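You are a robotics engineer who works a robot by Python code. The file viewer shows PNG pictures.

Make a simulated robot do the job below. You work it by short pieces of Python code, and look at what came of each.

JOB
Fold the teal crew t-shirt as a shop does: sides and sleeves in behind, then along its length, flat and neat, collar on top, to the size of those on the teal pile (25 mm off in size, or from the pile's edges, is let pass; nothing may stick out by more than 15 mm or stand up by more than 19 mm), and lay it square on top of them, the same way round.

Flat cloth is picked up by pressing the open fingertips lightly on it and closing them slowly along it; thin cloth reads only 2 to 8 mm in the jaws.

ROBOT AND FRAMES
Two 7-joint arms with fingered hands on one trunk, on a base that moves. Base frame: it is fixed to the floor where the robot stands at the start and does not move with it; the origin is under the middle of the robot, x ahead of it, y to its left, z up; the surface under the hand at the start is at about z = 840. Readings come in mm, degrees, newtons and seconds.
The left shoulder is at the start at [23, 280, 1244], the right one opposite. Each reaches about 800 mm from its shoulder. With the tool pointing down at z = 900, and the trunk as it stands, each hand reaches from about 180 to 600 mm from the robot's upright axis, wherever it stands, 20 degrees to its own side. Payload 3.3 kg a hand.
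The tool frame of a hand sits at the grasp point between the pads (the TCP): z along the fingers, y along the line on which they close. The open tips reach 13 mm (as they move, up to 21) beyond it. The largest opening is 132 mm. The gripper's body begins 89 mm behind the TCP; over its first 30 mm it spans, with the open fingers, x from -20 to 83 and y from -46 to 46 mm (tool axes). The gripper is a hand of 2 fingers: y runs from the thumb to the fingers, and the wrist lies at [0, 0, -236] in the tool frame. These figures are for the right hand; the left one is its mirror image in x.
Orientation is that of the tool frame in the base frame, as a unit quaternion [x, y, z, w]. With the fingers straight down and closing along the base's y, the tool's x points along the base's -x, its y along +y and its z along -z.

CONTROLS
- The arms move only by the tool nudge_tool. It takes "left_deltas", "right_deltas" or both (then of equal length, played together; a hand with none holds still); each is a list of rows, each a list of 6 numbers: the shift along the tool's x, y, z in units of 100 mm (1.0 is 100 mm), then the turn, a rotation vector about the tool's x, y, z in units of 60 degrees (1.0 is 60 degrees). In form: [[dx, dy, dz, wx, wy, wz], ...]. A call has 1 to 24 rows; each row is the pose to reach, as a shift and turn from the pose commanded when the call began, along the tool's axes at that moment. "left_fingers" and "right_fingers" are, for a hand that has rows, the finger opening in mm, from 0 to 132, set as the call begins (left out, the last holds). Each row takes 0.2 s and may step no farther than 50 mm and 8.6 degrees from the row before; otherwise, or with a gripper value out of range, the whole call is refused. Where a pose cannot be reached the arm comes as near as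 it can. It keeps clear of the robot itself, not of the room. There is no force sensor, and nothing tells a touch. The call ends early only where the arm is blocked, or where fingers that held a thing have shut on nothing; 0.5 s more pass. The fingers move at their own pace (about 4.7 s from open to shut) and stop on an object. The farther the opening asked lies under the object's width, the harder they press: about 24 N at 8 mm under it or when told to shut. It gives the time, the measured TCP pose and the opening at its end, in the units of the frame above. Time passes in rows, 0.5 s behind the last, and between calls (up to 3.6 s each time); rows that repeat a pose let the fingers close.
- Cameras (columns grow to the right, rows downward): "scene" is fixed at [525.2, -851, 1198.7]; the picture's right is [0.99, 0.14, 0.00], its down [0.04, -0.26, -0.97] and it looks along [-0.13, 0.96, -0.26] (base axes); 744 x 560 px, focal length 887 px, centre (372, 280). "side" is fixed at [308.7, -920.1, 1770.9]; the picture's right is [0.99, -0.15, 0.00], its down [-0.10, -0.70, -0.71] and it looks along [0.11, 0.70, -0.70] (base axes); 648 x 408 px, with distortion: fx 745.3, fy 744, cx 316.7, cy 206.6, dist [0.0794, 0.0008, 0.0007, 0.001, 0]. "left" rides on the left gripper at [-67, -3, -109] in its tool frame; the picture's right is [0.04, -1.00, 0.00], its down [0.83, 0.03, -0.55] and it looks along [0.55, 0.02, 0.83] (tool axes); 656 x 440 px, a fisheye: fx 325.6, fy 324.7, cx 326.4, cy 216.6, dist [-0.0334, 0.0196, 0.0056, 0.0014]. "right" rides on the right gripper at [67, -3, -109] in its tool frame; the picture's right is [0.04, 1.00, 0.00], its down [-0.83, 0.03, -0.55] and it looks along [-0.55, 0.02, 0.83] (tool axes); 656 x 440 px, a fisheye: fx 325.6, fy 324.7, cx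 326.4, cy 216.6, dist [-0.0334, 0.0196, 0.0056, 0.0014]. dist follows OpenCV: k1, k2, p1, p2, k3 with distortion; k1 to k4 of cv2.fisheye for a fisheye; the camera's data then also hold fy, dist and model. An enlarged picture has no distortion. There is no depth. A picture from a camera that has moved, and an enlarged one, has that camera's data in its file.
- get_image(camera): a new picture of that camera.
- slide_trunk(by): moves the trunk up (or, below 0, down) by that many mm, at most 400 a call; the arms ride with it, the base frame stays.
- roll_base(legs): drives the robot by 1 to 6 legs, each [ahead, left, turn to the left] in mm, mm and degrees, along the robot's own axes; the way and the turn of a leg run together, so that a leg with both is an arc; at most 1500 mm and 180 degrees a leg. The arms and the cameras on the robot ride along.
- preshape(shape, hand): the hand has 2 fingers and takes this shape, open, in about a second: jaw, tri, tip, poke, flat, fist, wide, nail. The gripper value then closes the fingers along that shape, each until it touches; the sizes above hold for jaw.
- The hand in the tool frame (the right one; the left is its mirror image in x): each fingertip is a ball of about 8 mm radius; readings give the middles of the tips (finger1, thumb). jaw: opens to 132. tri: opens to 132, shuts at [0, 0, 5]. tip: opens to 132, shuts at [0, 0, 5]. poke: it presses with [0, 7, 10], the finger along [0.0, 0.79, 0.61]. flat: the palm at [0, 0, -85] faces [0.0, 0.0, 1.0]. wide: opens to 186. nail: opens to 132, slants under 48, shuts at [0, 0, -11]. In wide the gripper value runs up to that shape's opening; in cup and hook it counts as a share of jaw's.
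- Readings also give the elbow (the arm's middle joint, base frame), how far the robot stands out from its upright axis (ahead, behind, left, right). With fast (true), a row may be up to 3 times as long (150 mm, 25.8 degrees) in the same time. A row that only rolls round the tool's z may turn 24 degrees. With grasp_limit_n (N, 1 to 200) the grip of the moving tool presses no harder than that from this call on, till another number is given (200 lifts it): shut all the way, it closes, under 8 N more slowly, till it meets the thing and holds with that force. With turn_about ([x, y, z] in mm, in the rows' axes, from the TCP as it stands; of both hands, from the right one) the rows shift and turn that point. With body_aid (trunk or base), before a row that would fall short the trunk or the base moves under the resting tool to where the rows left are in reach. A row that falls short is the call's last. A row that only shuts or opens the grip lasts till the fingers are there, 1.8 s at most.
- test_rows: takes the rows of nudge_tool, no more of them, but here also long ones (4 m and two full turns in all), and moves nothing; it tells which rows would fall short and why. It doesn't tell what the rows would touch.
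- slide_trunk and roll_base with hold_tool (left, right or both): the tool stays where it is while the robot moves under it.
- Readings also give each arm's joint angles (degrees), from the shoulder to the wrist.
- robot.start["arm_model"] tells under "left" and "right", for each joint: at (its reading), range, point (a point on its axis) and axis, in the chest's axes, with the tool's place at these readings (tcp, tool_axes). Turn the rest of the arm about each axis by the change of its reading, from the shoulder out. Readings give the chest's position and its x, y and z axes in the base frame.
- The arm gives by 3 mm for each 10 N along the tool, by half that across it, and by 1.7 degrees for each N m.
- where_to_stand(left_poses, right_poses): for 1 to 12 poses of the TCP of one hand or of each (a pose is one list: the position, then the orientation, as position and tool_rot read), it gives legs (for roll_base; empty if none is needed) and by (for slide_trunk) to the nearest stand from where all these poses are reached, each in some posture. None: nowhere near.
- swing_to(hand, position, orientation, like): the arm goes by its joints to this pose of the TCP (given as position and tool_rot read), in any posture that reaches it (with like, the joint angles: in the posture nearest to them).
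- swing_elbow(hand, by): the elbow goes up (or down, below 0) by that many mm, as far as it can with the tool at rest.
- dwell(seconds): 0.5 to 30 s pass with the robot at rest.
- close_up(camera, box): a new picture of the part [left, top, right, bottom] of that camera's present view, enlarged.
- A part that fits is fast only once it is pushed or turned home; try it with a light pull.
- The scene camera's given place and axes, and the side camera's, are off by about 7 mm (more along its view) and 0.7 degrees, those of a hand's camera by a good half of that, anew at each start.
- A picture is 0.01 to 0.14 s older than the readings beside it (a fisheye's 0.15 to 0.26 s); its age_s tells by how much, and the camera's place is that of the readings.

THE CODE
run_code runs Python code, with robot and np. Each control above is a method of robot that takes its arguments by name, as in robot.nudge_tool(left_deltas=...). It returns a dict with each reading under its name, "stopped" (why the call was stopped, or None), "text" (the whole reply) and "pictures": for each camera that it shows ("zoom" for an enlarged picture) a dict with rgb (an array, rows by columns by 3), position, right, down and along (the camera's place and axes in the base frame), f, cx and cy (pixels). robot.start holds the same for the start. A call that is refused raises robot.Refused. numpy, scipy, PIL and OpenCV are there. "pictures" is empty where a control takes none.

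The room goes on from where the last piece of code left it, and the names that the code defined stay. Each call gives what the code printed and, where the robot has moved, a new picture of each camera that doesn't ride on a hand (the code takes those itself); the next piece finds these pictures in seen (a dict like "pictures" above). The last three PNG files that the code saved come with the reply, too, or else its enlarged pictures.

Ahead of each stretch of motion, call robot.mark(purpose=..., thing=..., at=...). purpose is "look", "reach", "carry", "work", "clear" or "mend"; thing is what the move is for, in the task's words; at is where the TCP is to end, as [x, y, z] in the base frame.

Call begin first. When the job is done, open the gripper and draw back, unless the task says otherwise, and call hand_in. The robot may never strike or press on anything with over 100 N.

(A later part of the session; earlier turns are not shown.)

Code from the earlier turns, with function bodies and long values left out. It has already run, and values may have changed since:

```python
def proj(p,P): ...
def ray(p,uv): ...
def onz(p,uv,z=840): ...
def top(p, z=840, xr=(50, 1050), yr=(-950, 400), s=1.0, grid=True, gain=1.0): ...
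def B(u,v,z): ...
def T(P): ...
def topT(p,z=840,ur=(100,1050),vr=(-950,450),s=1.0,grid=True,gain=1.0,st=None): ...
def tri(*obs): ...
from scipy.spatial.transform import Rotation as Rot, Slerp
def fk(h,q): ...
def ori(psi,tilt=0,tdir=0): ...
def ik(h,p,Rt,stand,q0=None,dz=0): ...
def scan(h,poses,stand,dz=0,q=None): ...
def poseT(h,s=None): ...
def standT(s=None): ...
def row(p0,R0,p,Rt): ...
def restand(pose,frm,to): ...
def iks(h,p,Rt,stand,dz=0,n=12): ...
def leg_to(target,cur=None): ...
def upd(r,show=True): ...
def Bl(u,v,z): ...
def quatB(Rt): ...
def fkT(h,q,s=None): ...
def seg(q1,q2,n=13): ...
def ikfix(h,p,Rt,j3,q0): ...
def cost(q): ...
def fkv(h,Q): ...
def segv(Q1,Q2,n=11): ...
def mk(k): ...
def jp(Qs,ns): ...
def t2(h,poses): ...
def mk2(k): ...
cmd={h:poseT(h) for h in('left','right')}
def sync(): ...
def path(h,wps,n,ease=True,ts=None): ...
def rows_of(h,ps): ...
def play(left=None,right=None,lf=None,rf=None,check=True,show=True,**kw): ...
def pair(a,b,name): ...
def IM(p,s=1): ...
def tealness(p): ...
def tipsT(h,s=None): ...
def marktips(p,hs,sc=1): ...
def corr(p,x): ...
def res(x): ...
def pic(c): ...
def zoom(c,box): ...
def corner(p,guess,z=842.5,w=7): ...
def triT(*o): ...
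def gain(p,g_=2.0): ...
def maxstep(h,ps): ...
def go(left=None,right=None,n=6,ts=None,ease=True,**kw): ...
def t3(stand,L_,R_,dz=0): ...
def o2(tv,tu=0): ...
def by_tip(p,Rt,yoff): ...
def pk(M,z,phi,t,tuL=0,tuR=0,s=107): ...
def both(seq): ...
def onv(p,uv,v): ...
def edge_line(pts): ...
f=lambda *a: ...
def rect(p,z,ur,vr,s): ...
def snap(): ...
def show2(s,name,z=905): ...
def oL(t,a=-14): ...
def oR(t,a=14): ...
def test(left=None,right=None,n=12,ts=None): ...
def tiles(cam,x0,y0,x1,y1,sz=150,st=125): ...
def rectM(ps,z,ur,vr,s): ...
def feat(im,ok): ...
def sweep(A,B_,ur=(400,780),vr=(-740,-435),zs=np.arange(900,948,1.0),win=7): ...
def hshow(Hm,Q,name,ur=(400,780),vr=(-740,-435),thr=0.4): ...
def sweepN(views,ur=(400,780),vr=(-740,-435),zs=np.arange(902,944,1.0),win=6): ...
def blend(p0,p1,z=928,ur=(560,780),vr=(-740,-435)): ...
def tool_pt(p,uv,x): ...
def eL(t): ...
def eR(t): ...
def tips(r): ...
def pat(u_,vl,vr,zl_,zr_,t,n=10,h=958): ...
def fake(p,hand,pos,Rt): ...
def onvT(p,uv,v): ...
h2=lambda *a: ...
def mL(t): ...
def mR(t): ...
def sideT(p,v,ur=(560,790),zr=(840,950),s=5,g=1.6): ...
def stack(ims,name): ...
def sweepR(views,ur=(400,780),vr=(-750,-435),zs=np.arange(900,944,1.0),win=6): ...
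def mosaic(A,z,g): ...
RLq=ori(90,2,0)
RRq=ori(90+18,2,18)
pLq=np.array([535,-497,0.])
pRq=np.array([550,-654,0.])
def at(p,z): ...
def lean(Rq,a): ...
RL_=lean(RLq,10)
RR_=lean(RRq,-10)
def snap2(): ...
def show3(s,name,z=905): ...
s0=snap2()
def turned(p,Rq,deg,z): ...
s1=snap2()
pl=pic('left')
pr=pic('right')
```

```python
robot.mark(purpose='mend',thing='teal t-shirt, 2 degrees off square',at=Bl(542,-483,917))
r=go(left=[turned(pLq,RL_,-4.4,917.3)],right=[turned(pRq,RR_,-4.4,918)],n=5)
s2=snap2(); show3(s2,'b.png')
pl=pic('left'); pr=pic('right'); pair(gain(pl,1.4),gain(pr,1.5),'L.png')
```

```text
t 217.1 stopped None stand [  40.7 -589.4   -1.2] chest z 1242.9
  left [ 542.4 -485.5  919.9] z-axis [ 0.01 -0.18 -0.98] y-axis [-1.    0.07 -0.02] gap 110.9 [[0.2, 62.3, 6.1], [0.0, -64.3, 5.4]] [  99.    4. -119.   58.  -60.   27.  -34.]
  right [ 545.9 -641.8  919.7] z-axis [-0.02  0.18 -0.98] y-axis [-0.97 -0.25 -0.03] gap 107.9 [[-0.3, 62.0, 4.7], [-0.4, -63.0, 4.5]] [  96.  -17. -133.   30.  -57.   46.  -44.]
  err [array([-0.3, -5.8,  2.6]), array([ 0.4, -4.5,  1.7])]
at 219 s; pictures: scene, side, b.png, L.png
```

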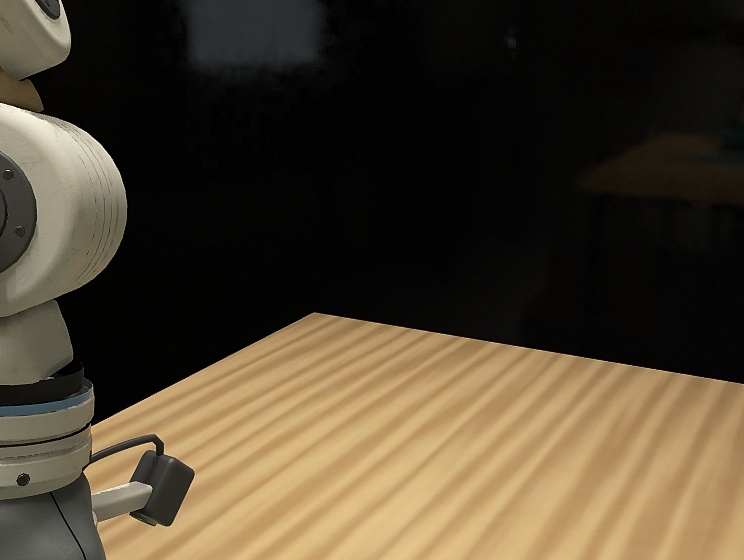

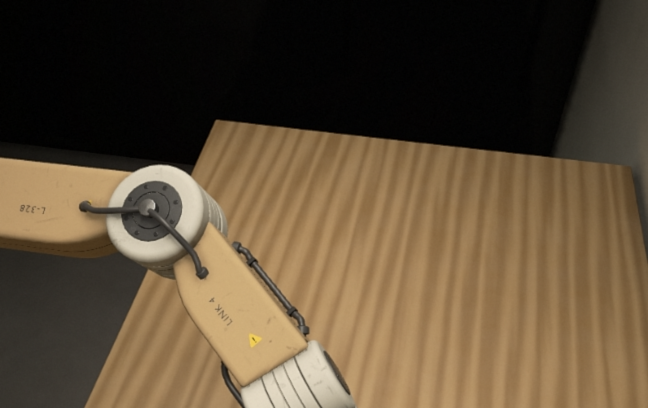

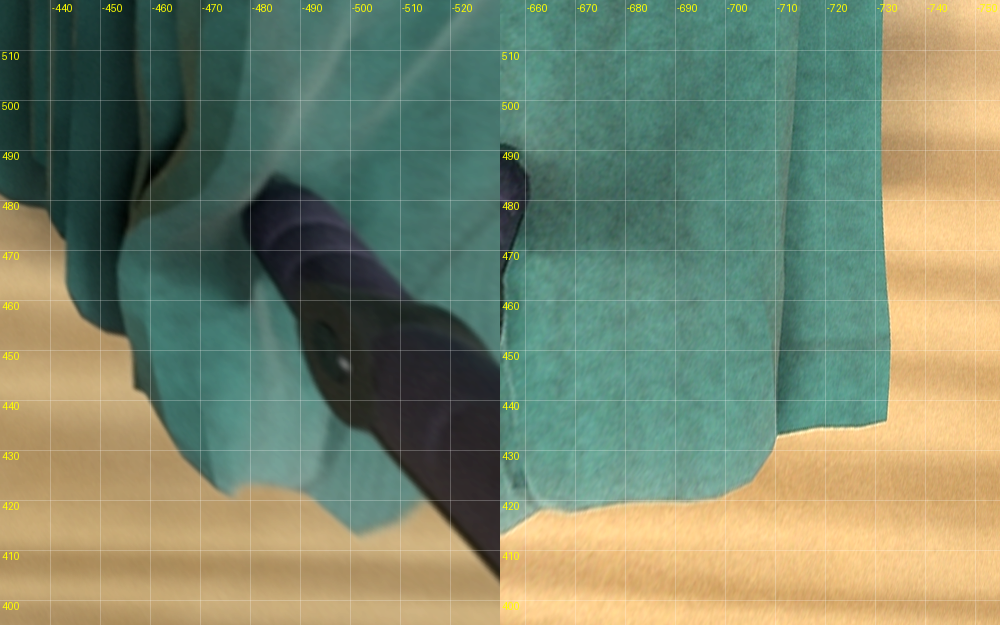

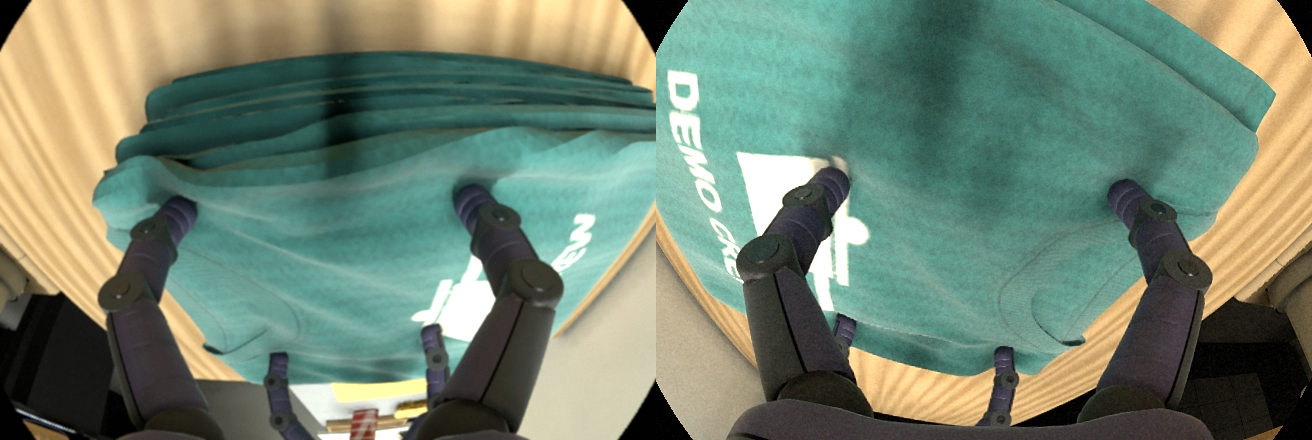

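```python
robot.mark(purpose='mend',thing='top half of the teal t-shirt',at=Bl(538,-494,920))
r=go(left=[turned(pLq,RL_,-4.1,920),turned(pLq,RL_,-1.6,920.3)],right=[turned(pRq,RR_,-4.1,921),turned(pRq,RR_,-1.4,921.3)],n=7,ts=[0,.25,1])
s3=snap2(); show3(s3,'b.png')
pl=pic('left'); pr=pic('right'); pair(gain(pl,1.4),gain(pr,1.5),'L.png')
```

```text
t 220.4 stopped None stand [  40.7 -589.4   -1.2] chest z 1242.8
  left [ 538.4 -493.3  921.3] z-axis [ 0.02 -0.17 -0.98] y-axis [-1.    0.04 -0.03] gap 110.2 [[0.2, 62.3, 6.1], [0.0, -64.3, 5.4]] [  99.    4. -117.   60.  -61.   24.  -30.]
  right [ 549.3 -650.5  921.4] z-axis [-0.02  0.18 -0.98] y-axis [-0.96 -0.29 -0.03] gap 110.2 [[-0.3, 62.0, 4.7], [-0.2, -64.2, 5.4]] [  96.  -16. -134.   31.  -56.   47.  -47.]
  err [array([ 0.7, -2.7,  1. ]), array([ 0.8, -1.8,  0.1])]
at 220 s; pictures: scene, side, b.png, L.png
```

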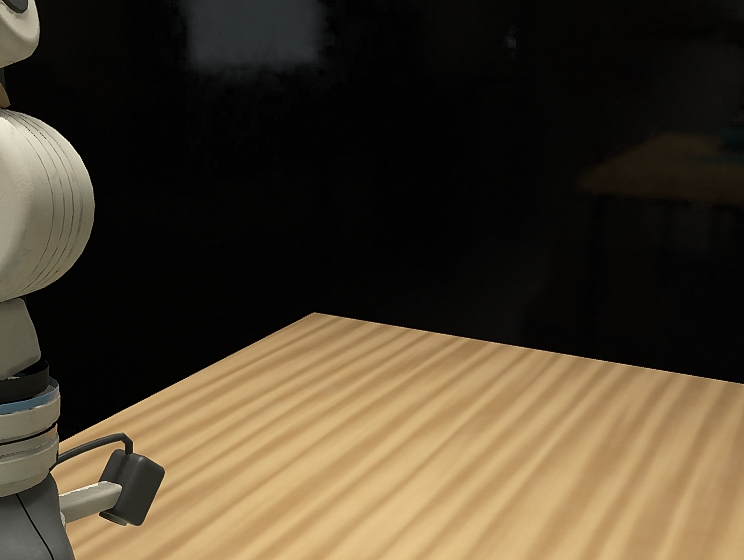

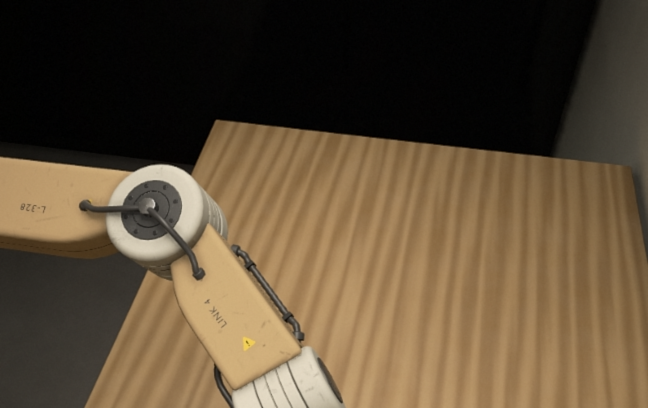

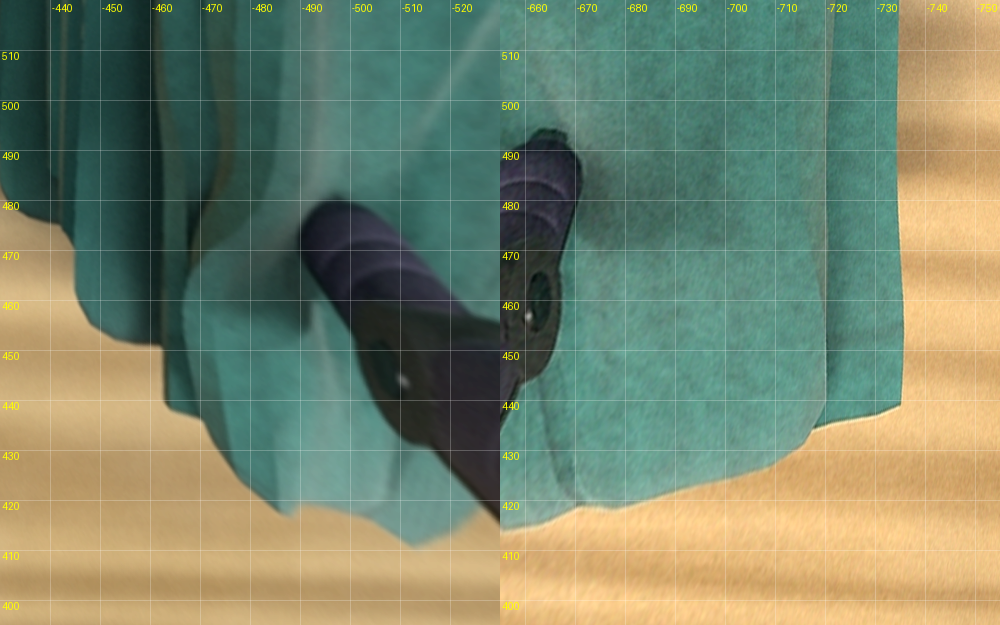

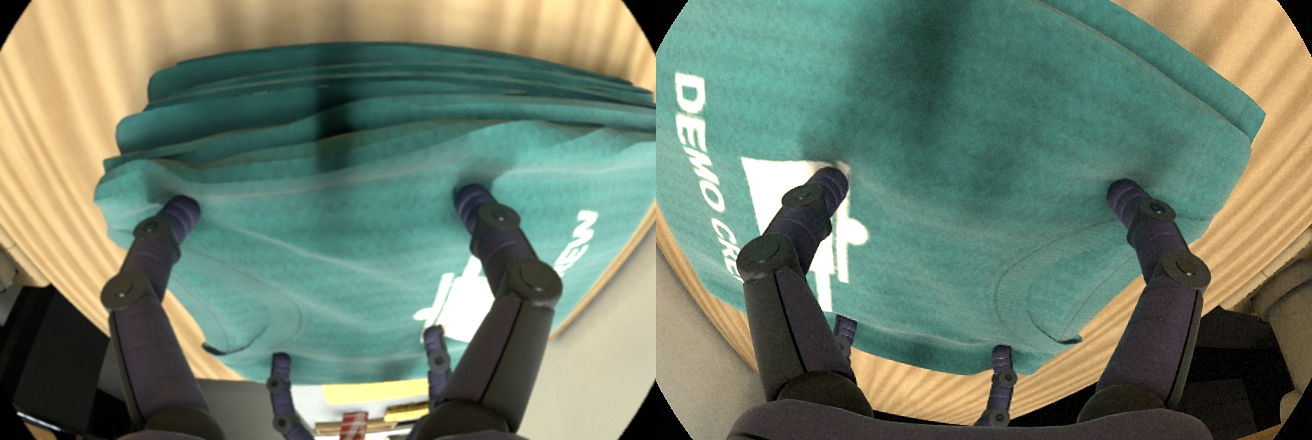

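```python
robot.mark(purpose='mend',thing='top half of the teal t-shirt',at=Bl(536,-498,921))
r=go(left=[turned(pLq,RL_,-0.5,921.3)],right=[turned(pRq,RR_,0.5,921.8)],n=5)
s4=snap2(); show3(s4,'b.png')
pl=pic('left'); pr=pic('right'); pair(gain(pl,1.4),gain(pr,1.5),'L.png')
```

```text
t 221.9 stopped None stand [  40.7 -589.4   -1.2] chest z 1242.8
  left [ 536.5 -497.6  922.1] z-axis [ 0.03 -0.17 -0.98] y-axis [-1.    0.01 -0.03] gap 108.9 [[0.1, 64.5, 5.4], [0.5, -62.4, 5.2]] [  99.    4. -116.   61.  -61.   22.  -28.]
  right [ 551.8 -657.7  921.5] z-axis [-0.03  0.18 -0.98] y-axis [-0.95 -0.31 -0.03] gap 107.6 [[0.7, 63.0, 5.8], [-0.5, -63.9, 4.3]] [  96.  -15. -135.   31.  -55.   49.  -48.]
  err [array([ 0.7, -2.6,  0.8]), array([ 1.2, -1.8, -0.3])]
at 222 s; pictures: scene, side, b.png, L.png
```

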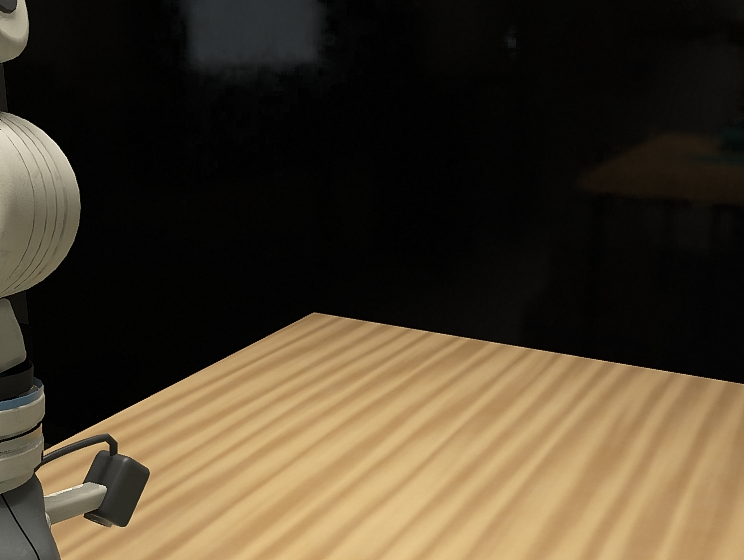

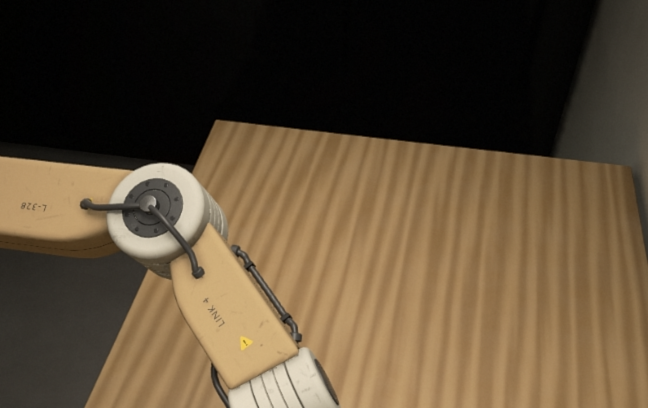

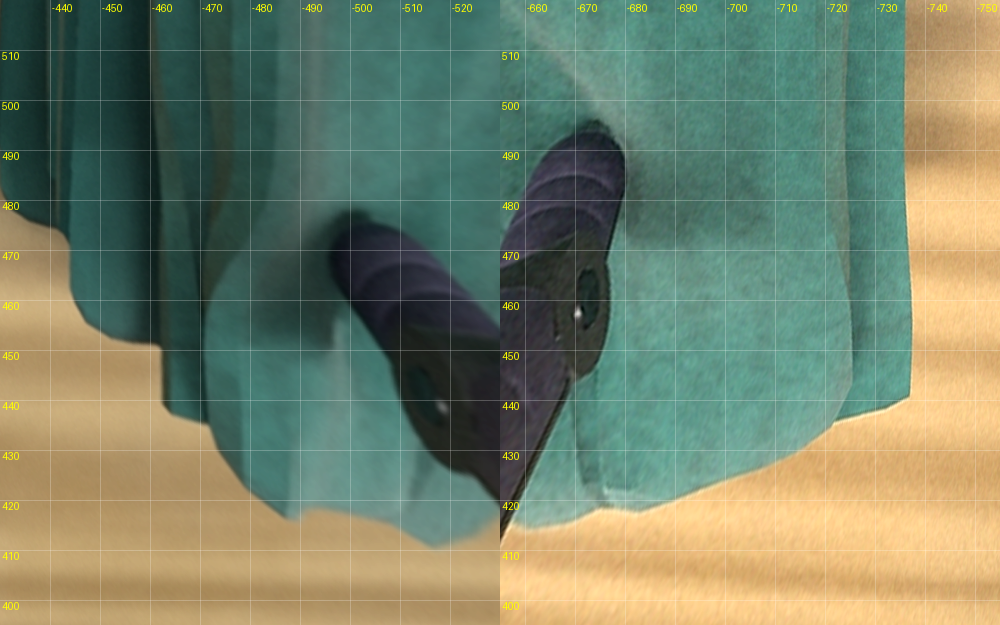

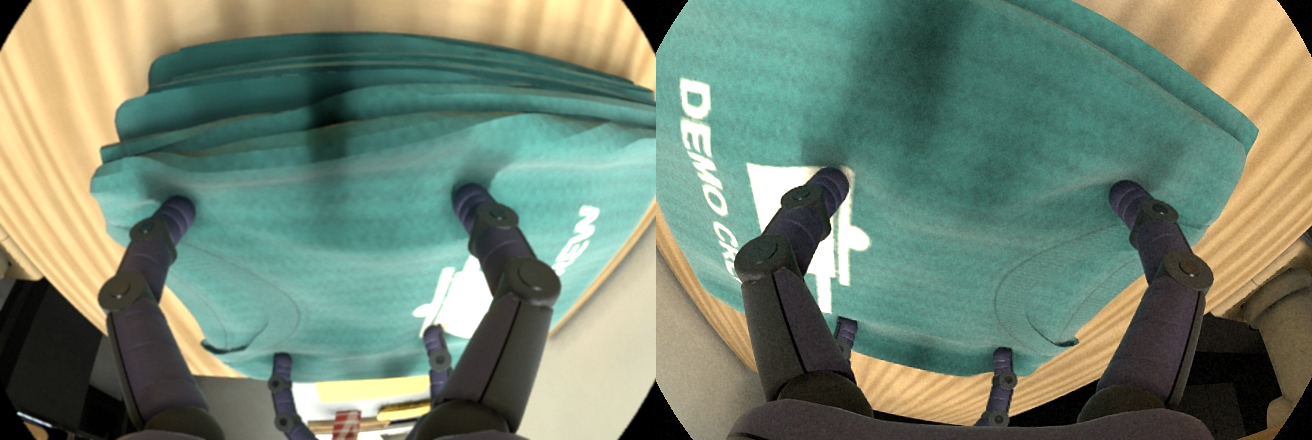

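```python
robot.mark(purpose='clear',thing='teal t-shirt',at=Bl(530,-480,1050))
(pL,RL),(pR,RR)=cmd['left'],cmd['right']
r=go(left=[(at(pL,950),RL),(at(pL,985),RL),((530,-477,1050),oL(12,-5))],right=[(at(pR,950),RR),(at(pR,985),RR),((530,-694,1050),oR(12,5))],n=13,ts=[0,.25,.5,1])
pl=pic('left'); pr=pic('right')
TL5=tiles('left',125,35,530,360); TR5=tiles('right',125,35,530,360)
Hm,Q=sweepR([TL5,TR5]); hshow(Hm,Q,'h.png',vr=(-750,-435),thr=0.33)
v_=Hm[Q>0.42]; print(len(v_),np.percentile(v_,[1,10,50,75,90,99,99.9]))
pair(mosaic(TL5,908,1.3),mosaic(TR5,908,1.5),'c.png')
```

```text
t 225.5 stopped None stand [  40.7 -589.4   -1.2] chest z 1243.1
  left [ 530.1 -480.5 1050. ] z-axis [ 0.21 -0.01 -0.98] y-axis [-0.97  0.09 -0.21] gap 108.9 [[-0.1, 62.9, 4.3], [0.5, -62.4, 5.2]] [ 118.    6. -111.   78.  -73.   18.  -22.]
  right [ 530.  -697.1 1049.6] z-axis [ 0.2   0.02 -0.98] y-axis [-0.97 -0.09 -0.2 ] gap 110.9 [[0.2, 62.6, 5.4], [-0.1, -64.0, 5.5]] [ 118.    2. -113.   73.  -71.   21.  -24.]
  err [array([ 0.1, -3.5,  0. ]), array([ 0. , -3.1, -0.4])]
52335 [900. 907. 916. 920. 925. 936. 941.]
at 226 s; pictures: scene, side, h.png, c.png
```

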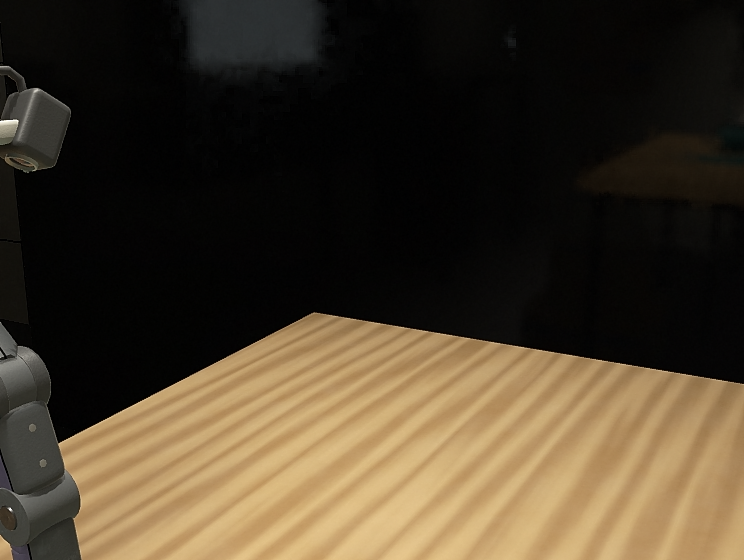

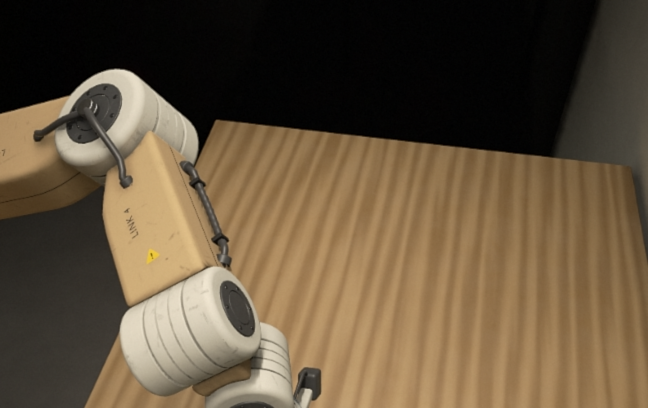

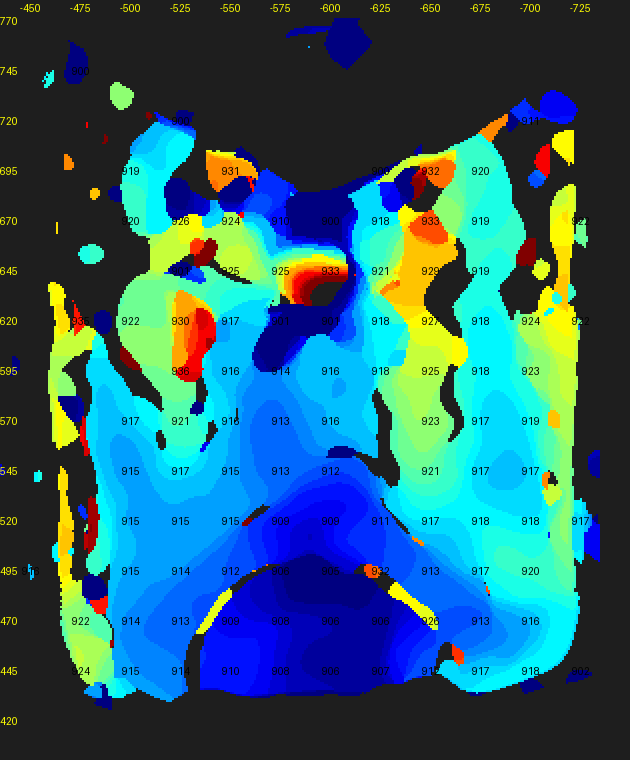

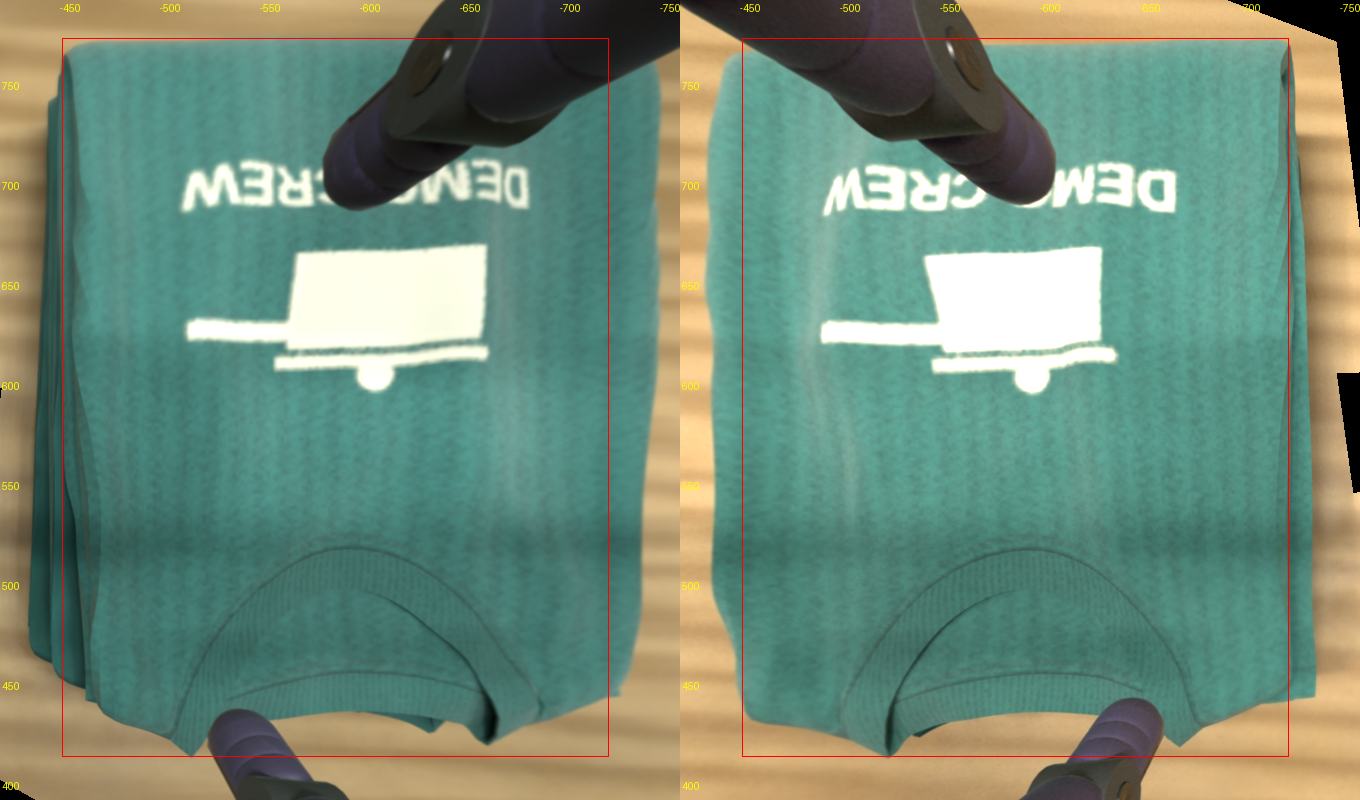

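```python
def disp_z(ul,vl,vr,z0=908):
    a=np.array([ul,vl,z0]); b=np.array([ul,vr,z0]); oa=T(np.array(pl['position'])); ob=T(np.array(pr['position']))
    zs=np.arange(890,950,0.1); pa=oa+(a-oa)*((zs-oa[2])/(a[2]-oa[2]))[:,None]; pb=ob+(b-ob)*((zs-ob[2])/(b[2]-ob[2]))[:,None]
    i=np.abs(pa[:,1]-pb[:,1]).argmin(); return pa[i].round(1)
px=lambda x,y,x2:(790-y/2,-420-x/2,-420-(x2-680)/2)
for nm,q in [('pan far right',(486,245,1101)),('pan far left',(297,254,924)),('pan near right',(481,335,1100)),('lid right',(487,352,1116)),('handle',(188,328,821)),('W',(183,209,823)),('D',(528,190,1175)),('collar tip L',(192,754,889)),('collar tip R',(489,743,1179))]:
    print(nm,disp_z(*px(*q)))
# side folds, from the far camera's silhouette
oa=T(np.array(pl['position'])); ob=T(np.array(pr['position']))
print('right fold top',[round(908+(app-tr)/(app-oa[1])*(oa[2]-908),1) for app,tr in[(-748,-718),(-747,-719),(-741,-720)]])
print('left fold top',[round(908+(app-tr)/(app-ob[1])*(ob[2]-908),1) for app,tr in[(-433,-461),(-433,-464),(-436,-469)]])
zr=zoom('right',[400,60,560,220]); zl=zoom('left',[110,90,270,250])
a=topT(zl,905,(400,520),(-530,-430),5,gain=1.4,st=10); b=topT(zr,905,(400,520),(-755,-655),5,gain=1.6,st=10); pair(a,b,'a.png')
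zr=zoom('right',[135,35,335,135]); zl=zoom('left',[330,35,530,135]); stack([gain(zl,1.4),gain(zr,1.6)],'b.png')
```

```text
pan far right [ 654.9 -641.6  929. ]
pan far left [ 652.9 -557.4  925.4]
pan near right [ 614.2 -640.5  927.8]
lid right [ 607.6 -646.3  924.8]
handle [ 619.3 -507.4  923.6]
W [ 676.5 -506.   921.4]
D [ 687.1 -671.8  919.1]
collar tip L [ 410.4 -518.6  901.9]
collar tip R [ 417.1 -668.2  904.4]
right fold top [np.float64(930.1), np.float64(928.7), np.float64(923.8)]
left fold top [np.float64(929.2), np.float64(931.5), np.float64(933.2)]
at 226 s; pictures: a.png, b.png
```

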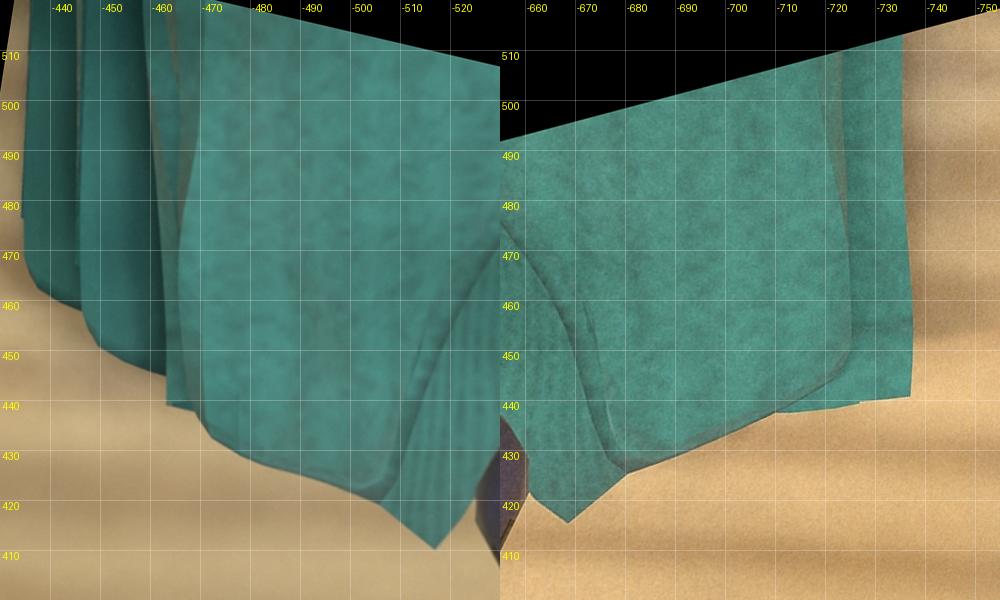

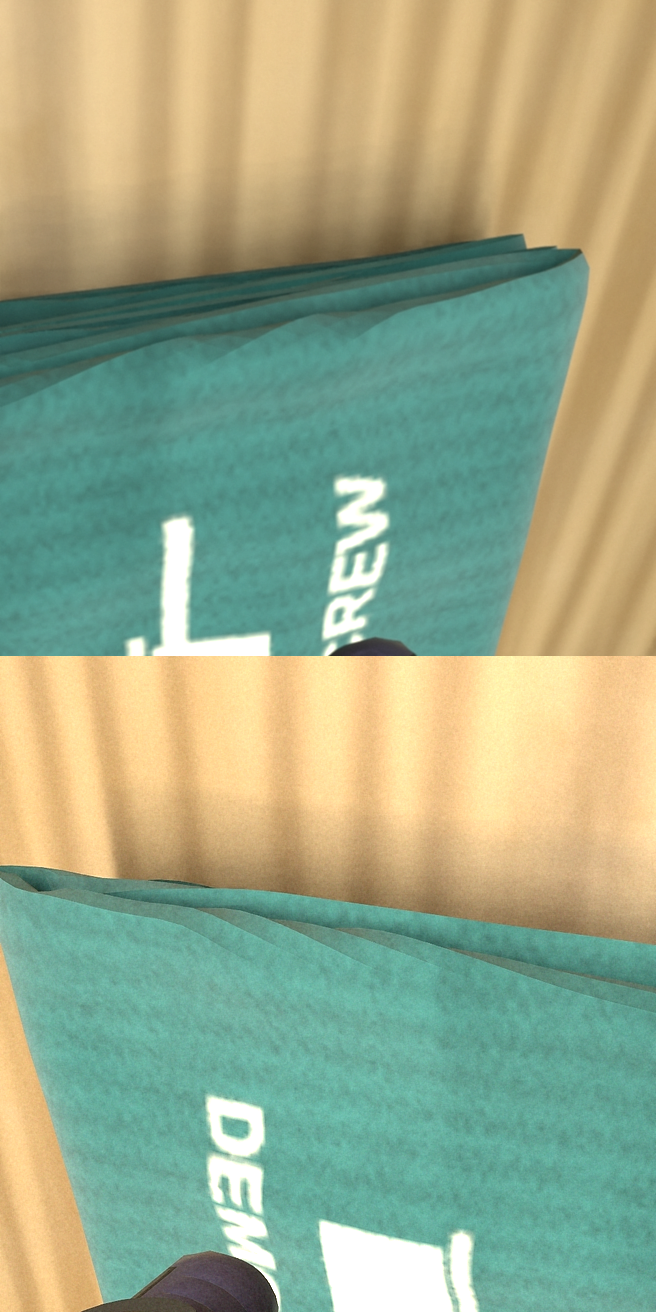

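```python
RL2=lean(ori(92,1,0),6); RR2=lean(ori(90,2,0),-4)
robot.mark(purpose='work',thing='side folds of the teal t-shirt',at=Bl(518,-474,921))
r=go(left=[((521,-467,970),RL2),((521,-467,921),RL2)],right=[((506,-698,970),RR2),((506,-698,922.5),RR2)],n=13,ts=[0,.58,1],lf=56,rf=56)
s5=snap2(); show3(s5,'a.png')
r=go(left=[((520,-471,921),RL2)],right=[((503,-705,922.3),RR2)],n=4)
s6=snap2(); show3(s6,'b.png')
pl=pic('left'); pr=pic('right'); pair(gain(pl,1.4),gain(pr,1.5),'L.png')
```

```text
t 228.4 stopped None stand [  40.7 -589.4   -1.2] chest z 1243.2
  left [ 521.2 -470.1  921.5] z-axis [ 0.02 -0.1  -0.99] y-axis [-1.   -0.03 -0.02] gap 55.1 [[0.3, 35.4, 4.5], [0.2, -35.0, 4.8]] [ 101.    7. -116.   68.  -64.   20.  -24.]
  right [ 505.6 -701.4  922.4] z-axis [ 0.03  0.07 -1.  ] y-axis [-1.   -0.   -0.03] gap 55.1 [[0.8, 34.9, 5.3], [0.8, -34.8, 4.7]] [ 101.    3. -116.   69.  -65.   18.  -22.]
  err [array([ 0.2, -3.1,  0.5]), array([-0.4, -3.4, -0.1])]
t 229.8 stopped None stand [  40.7 -589.4   -1.2] chest z 1243.2
  left [ 520.6 -473.8  921.8] z-axis [ 0.02 -0.1  -0.99] y-axis [-1.   -0.03 -0.02] gap 57.1 [[0.8, 35.2, 4.9], [0.2, -37.3, 4.0]] [ 101.    6. -116.   67.  -64.   20.  -23.]
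  right [ 502.7 -707.8  922.3] z-axis [ 0.03  0.07 -1.  ] y-axis [-1.   -0.   -0.03] gap 56.8 [[-0.1, 35.4, 4.9], [0.2, -37.3, 4.5]] [ 101.    4. -115.   71.  -65.   17.  -22.]
  err [array([ 0.6, -2.8,  0.8]), array([-0.3, -2.8,  0. ])]
at 230 s; pictures: scene, side, a.png, b.png, L.png
```

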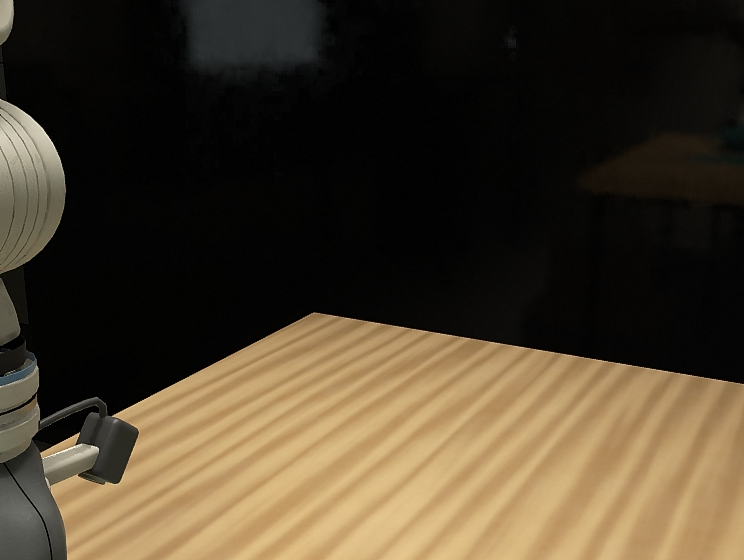

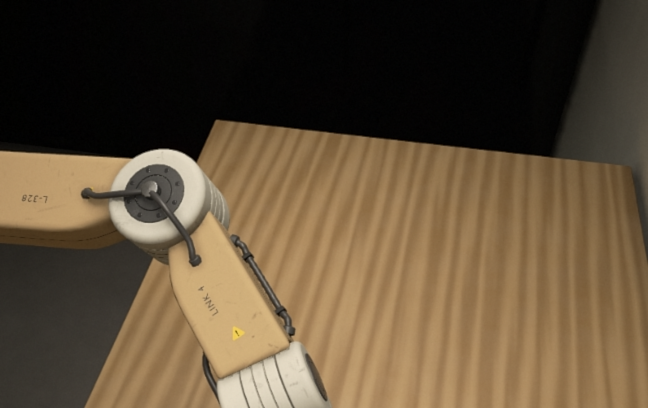

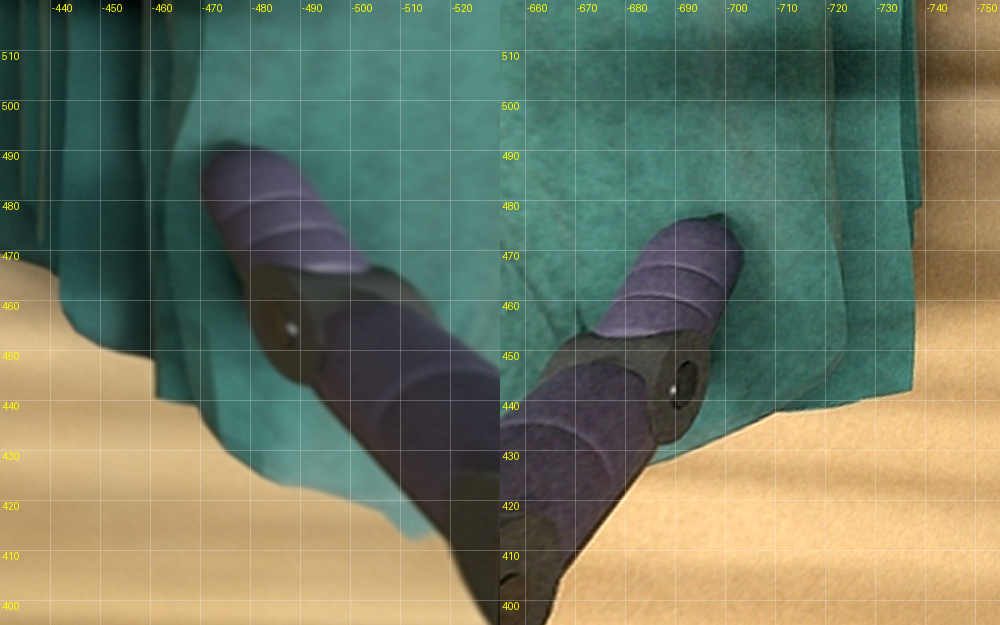

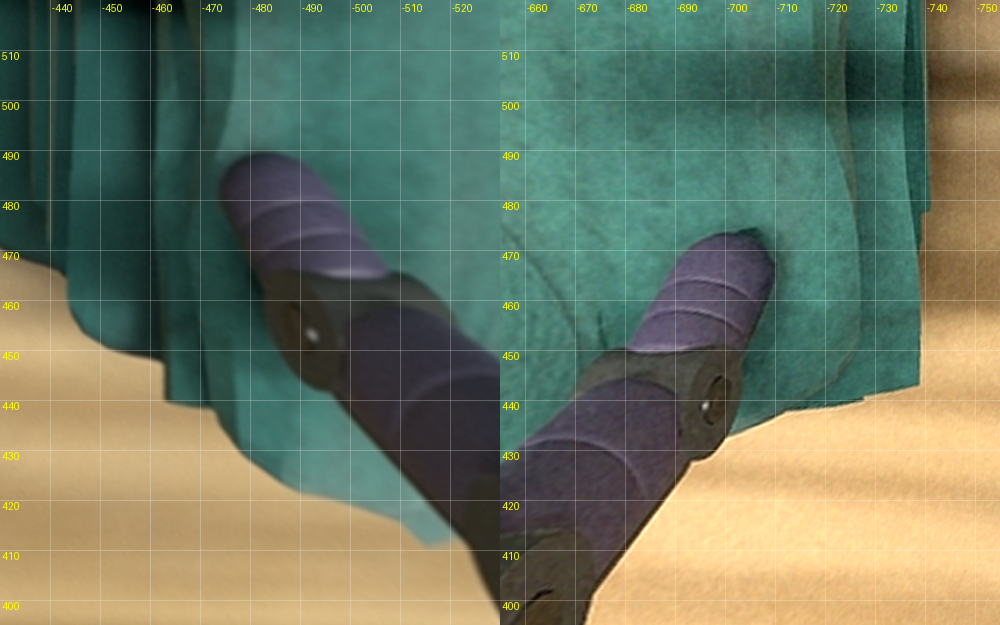

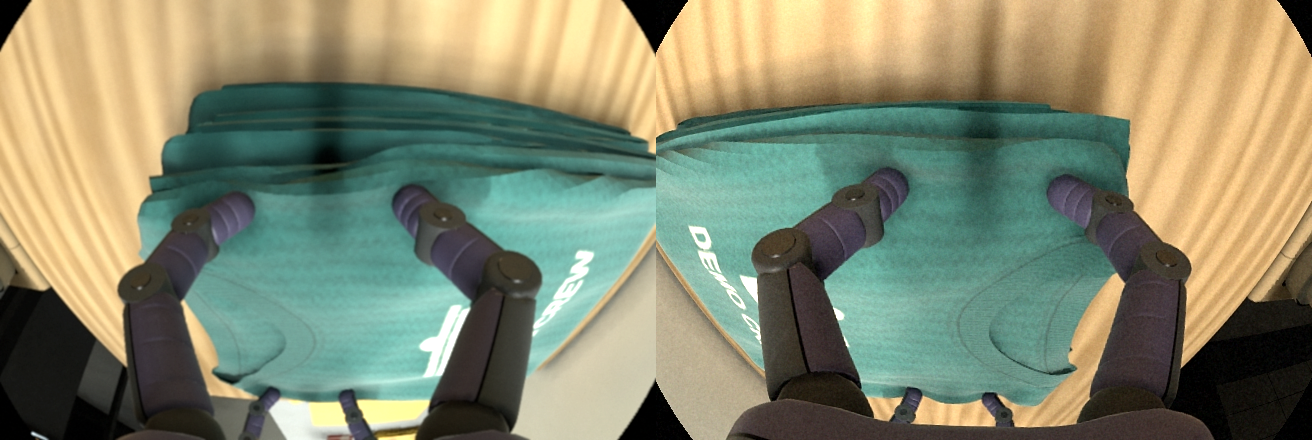

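```python
robot.mark(purpose='clear',thing='teal t-shirt',at=Bl(540,-480,1045))
(pL,RL),(pR,RR)=cmd['left'],cmd['right']
r=go(left=[(at(pL,965),RL)],right=[(at(pR,965),RR)],n=4)
r=go(left=[((528,-474,1010),oL(6,-2)),((540,-477,1045),oL(14,-5))],right=[((520,-700,1010),oR(6,2)),((540,-694,1045),oR(14,5))],n=11,lf=125,rf=125)
pl=pic('left'); pr=pic('right')
TL6=tiles('left',125,35,530,360); TR6=tiles('right',125,35,530,360)
Hm,Q=sweepR([TL6,TR6]); hshow(Hm,Q,'h.png',vr=(-750,-435),thr=0.33)
v_=Hm[Q>0.42]; print(len(v_),np.percentile(v_,[1,10,50,75,90,99,99.9]))
pair(mosaic(TL6,908,1.3),mosaic(TR6,908,1.5),'c.png')
zr=zoom('right',[400,60,560,220]); zl=zoom('left',[110,90,270,250])
a=topT(zl,905,(400,520),(-530,-430),5,gain=1.4,st=10); b=topT(zr,905,(400,520),(-755,-655),5,gain=1.6,st=10); pair(a,b,'a.png')
```

```text
t 231.3 stopped None stand [  40.7 -589.4   -1.2] chest z 1243.1
  left [ 520.8 -474.3  965.3] z-axis [ 0.02 -0.1  -0.99] y-axis [-1.   -0.03 -0.02] gap 56.8 [[0.8, 35.2, 4.9], [0.2, -37.6, 4.5]] [ 106.    7. -114.   69.  -68.   23.  -23.]
  right [ 502.4 -708.1  964.6] z-axis [ 0.03  0.07 -1.  ] y-axis [-1.   -0.   -0.03] gap 56.1 [[-0.1, 35.4, 4.9], [0.4, -36.7, 5.1]] [ 106.    5. -113.   73.  -69.   20.  -22.]
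  err [array([ 0.8, -3.3,  0.3]), array([-0.6, -3.1, -0.4])]
t 233.8 stopped None stand [  40.7 -589.4   -1.2] chest z 1243.2
  left [ 540.8 -480.6 1045.2] z-axis [ 0.24 -0.02 -0.97] y-axis [-0.97  0.08 -0.24] gap 124.4 [[-0.1, 70.4, 5.2], [0.3, -71.2, 4.0]] [ 117.    6. -112.   77.  -72.   16.  -22.]
  right [ 540.  -697.2 1044.3] z-axis [ 0.24  0.02 -0.97] y-axis [-0.97 -0.08 -0.24] gap 125.1 [[-0.3, 70.4, 5.2], [0.9, -72.2, 5.9]] [ 116.    2. -112.   73.  -71.   17.  -24.]
  err [array([ 0.8, -3.6,  0.2]), array([-0. , -3.2, -0.7])]
56555 [901. 908. 918. 922. 926. 938. 943.]
at 234 s; pictures: scene, side, h.png, c.png, a.png
```

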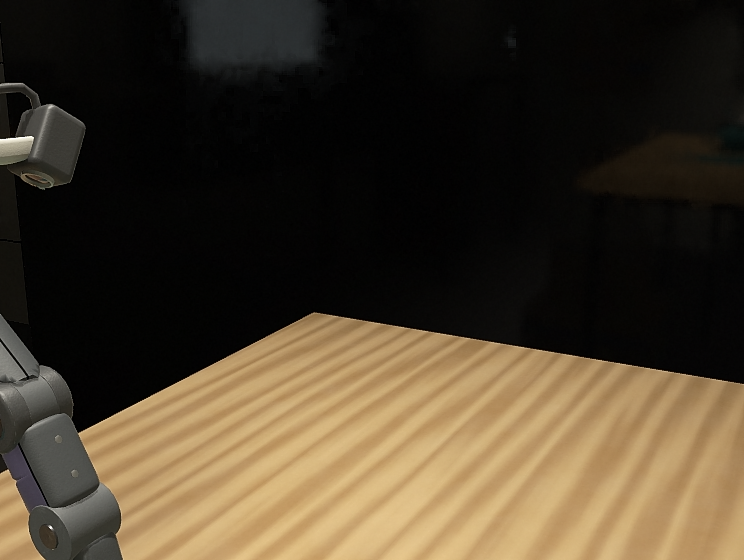

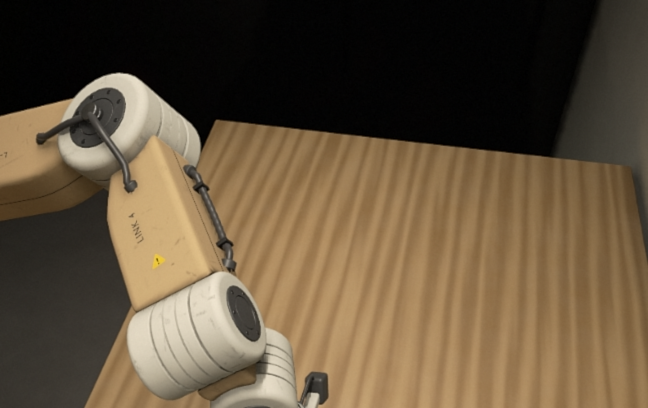

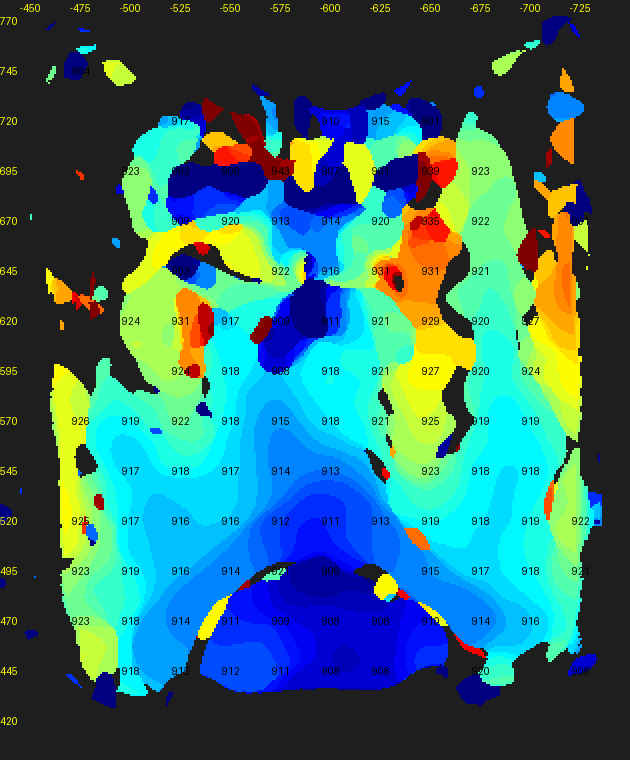

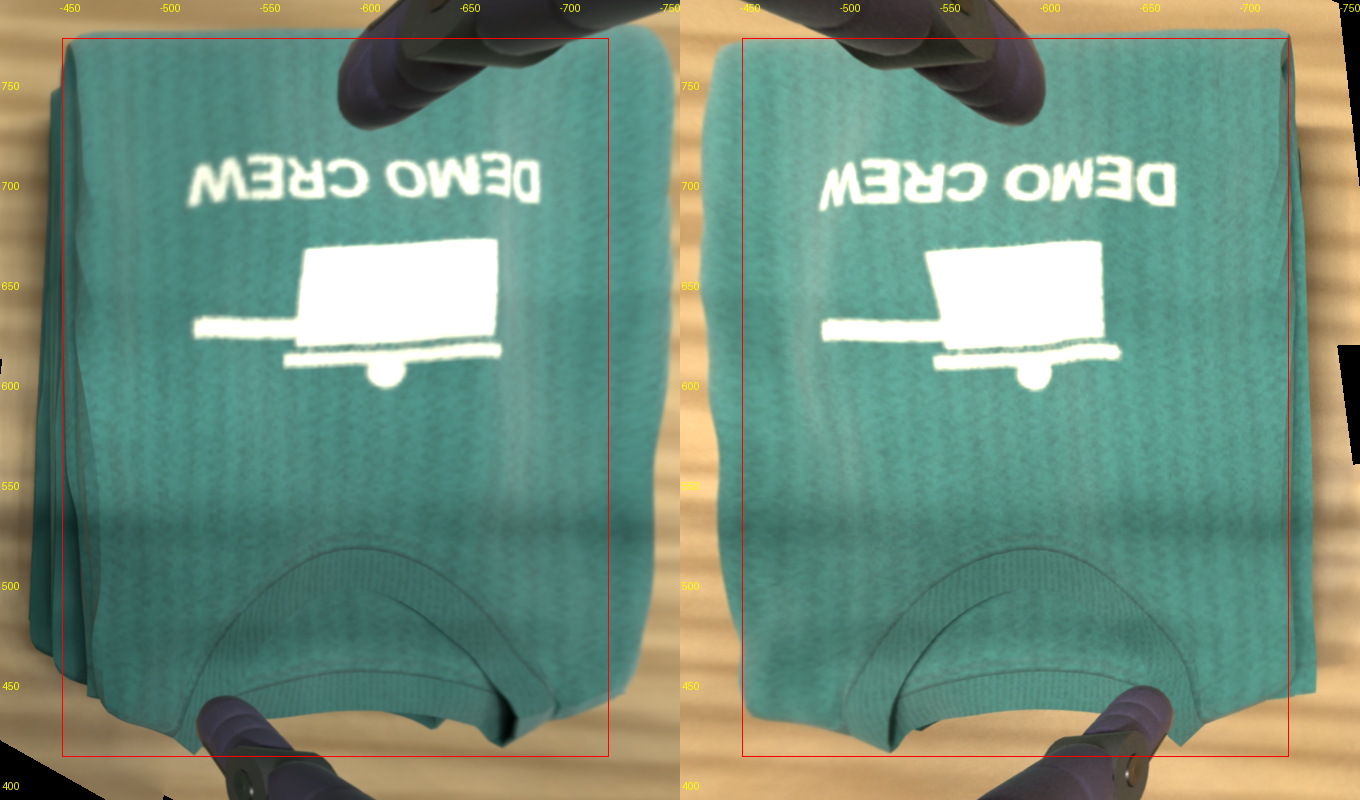

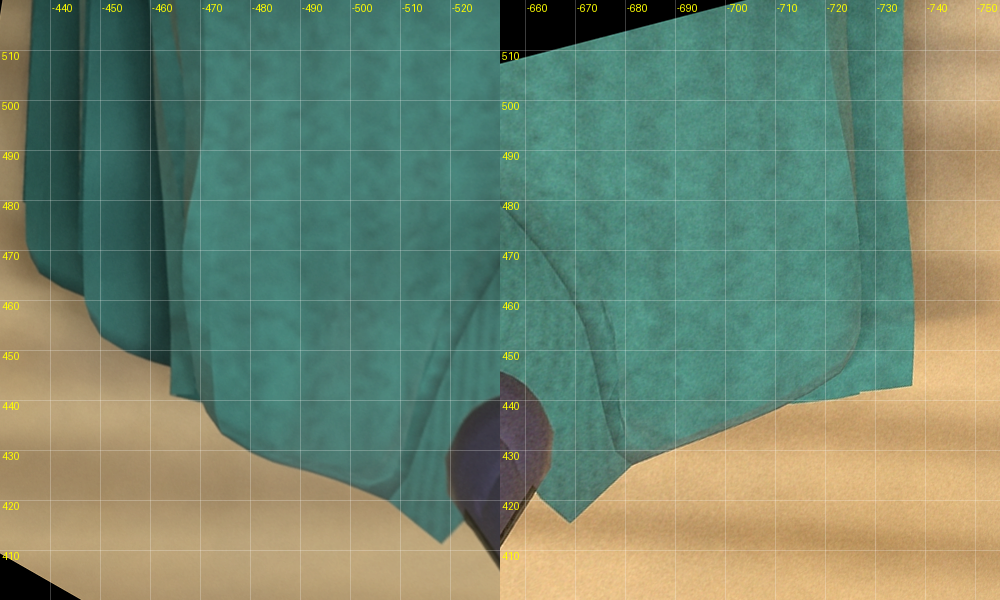

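```python
robot.mark(purpose='clear',thing='teal t-shirt',at=Bl(335,-463,1030))
r=go(left=[((335,-460,1030),oL(14,-5))],right=[((335,-710,1030),oR(14,5))],n=9)
pl=pic('left'); pr=pic('right')
zl=zoom('left',[340,60,640,360]); zr=zoom('right',[16,50,316,350])
pair(gain(zl,1.4).rotate(90),gain(zr,1.6).rotate(-90),'a.png')
```

```text
t 236.6 stopped None stand [  40.7 -589.4   -1.2] chest z 1242.3
  left [ 334.8 -463.4 1030.2] z-axis [ 0.24 -0.02 -0.97] y-axis [-0.97  0.08 -0.24] gap 124.4 [[-0.1, 70.4, 5.2], [0.3, -71.2, 4.0]] [ 128.   12. -104.  138.  -67.    8.   31.]
  right [ 335.  -712.7 1029.2] z-axis [ 0.24  0.02 -0.97] y-axis [-0.97 -0.08 -0.24] gap 125.1 [[-0.3, 70.4, 5.2], [0.9, -72.2, 5.9]] [ 124.   11. -100.  135.  -71.    8.   29.]
  err [array([-0.2, -3.4,  0.2]), array([ 0. , -2.7, -0.8])]
at 237 s; pictures: scene, side, a.png
```

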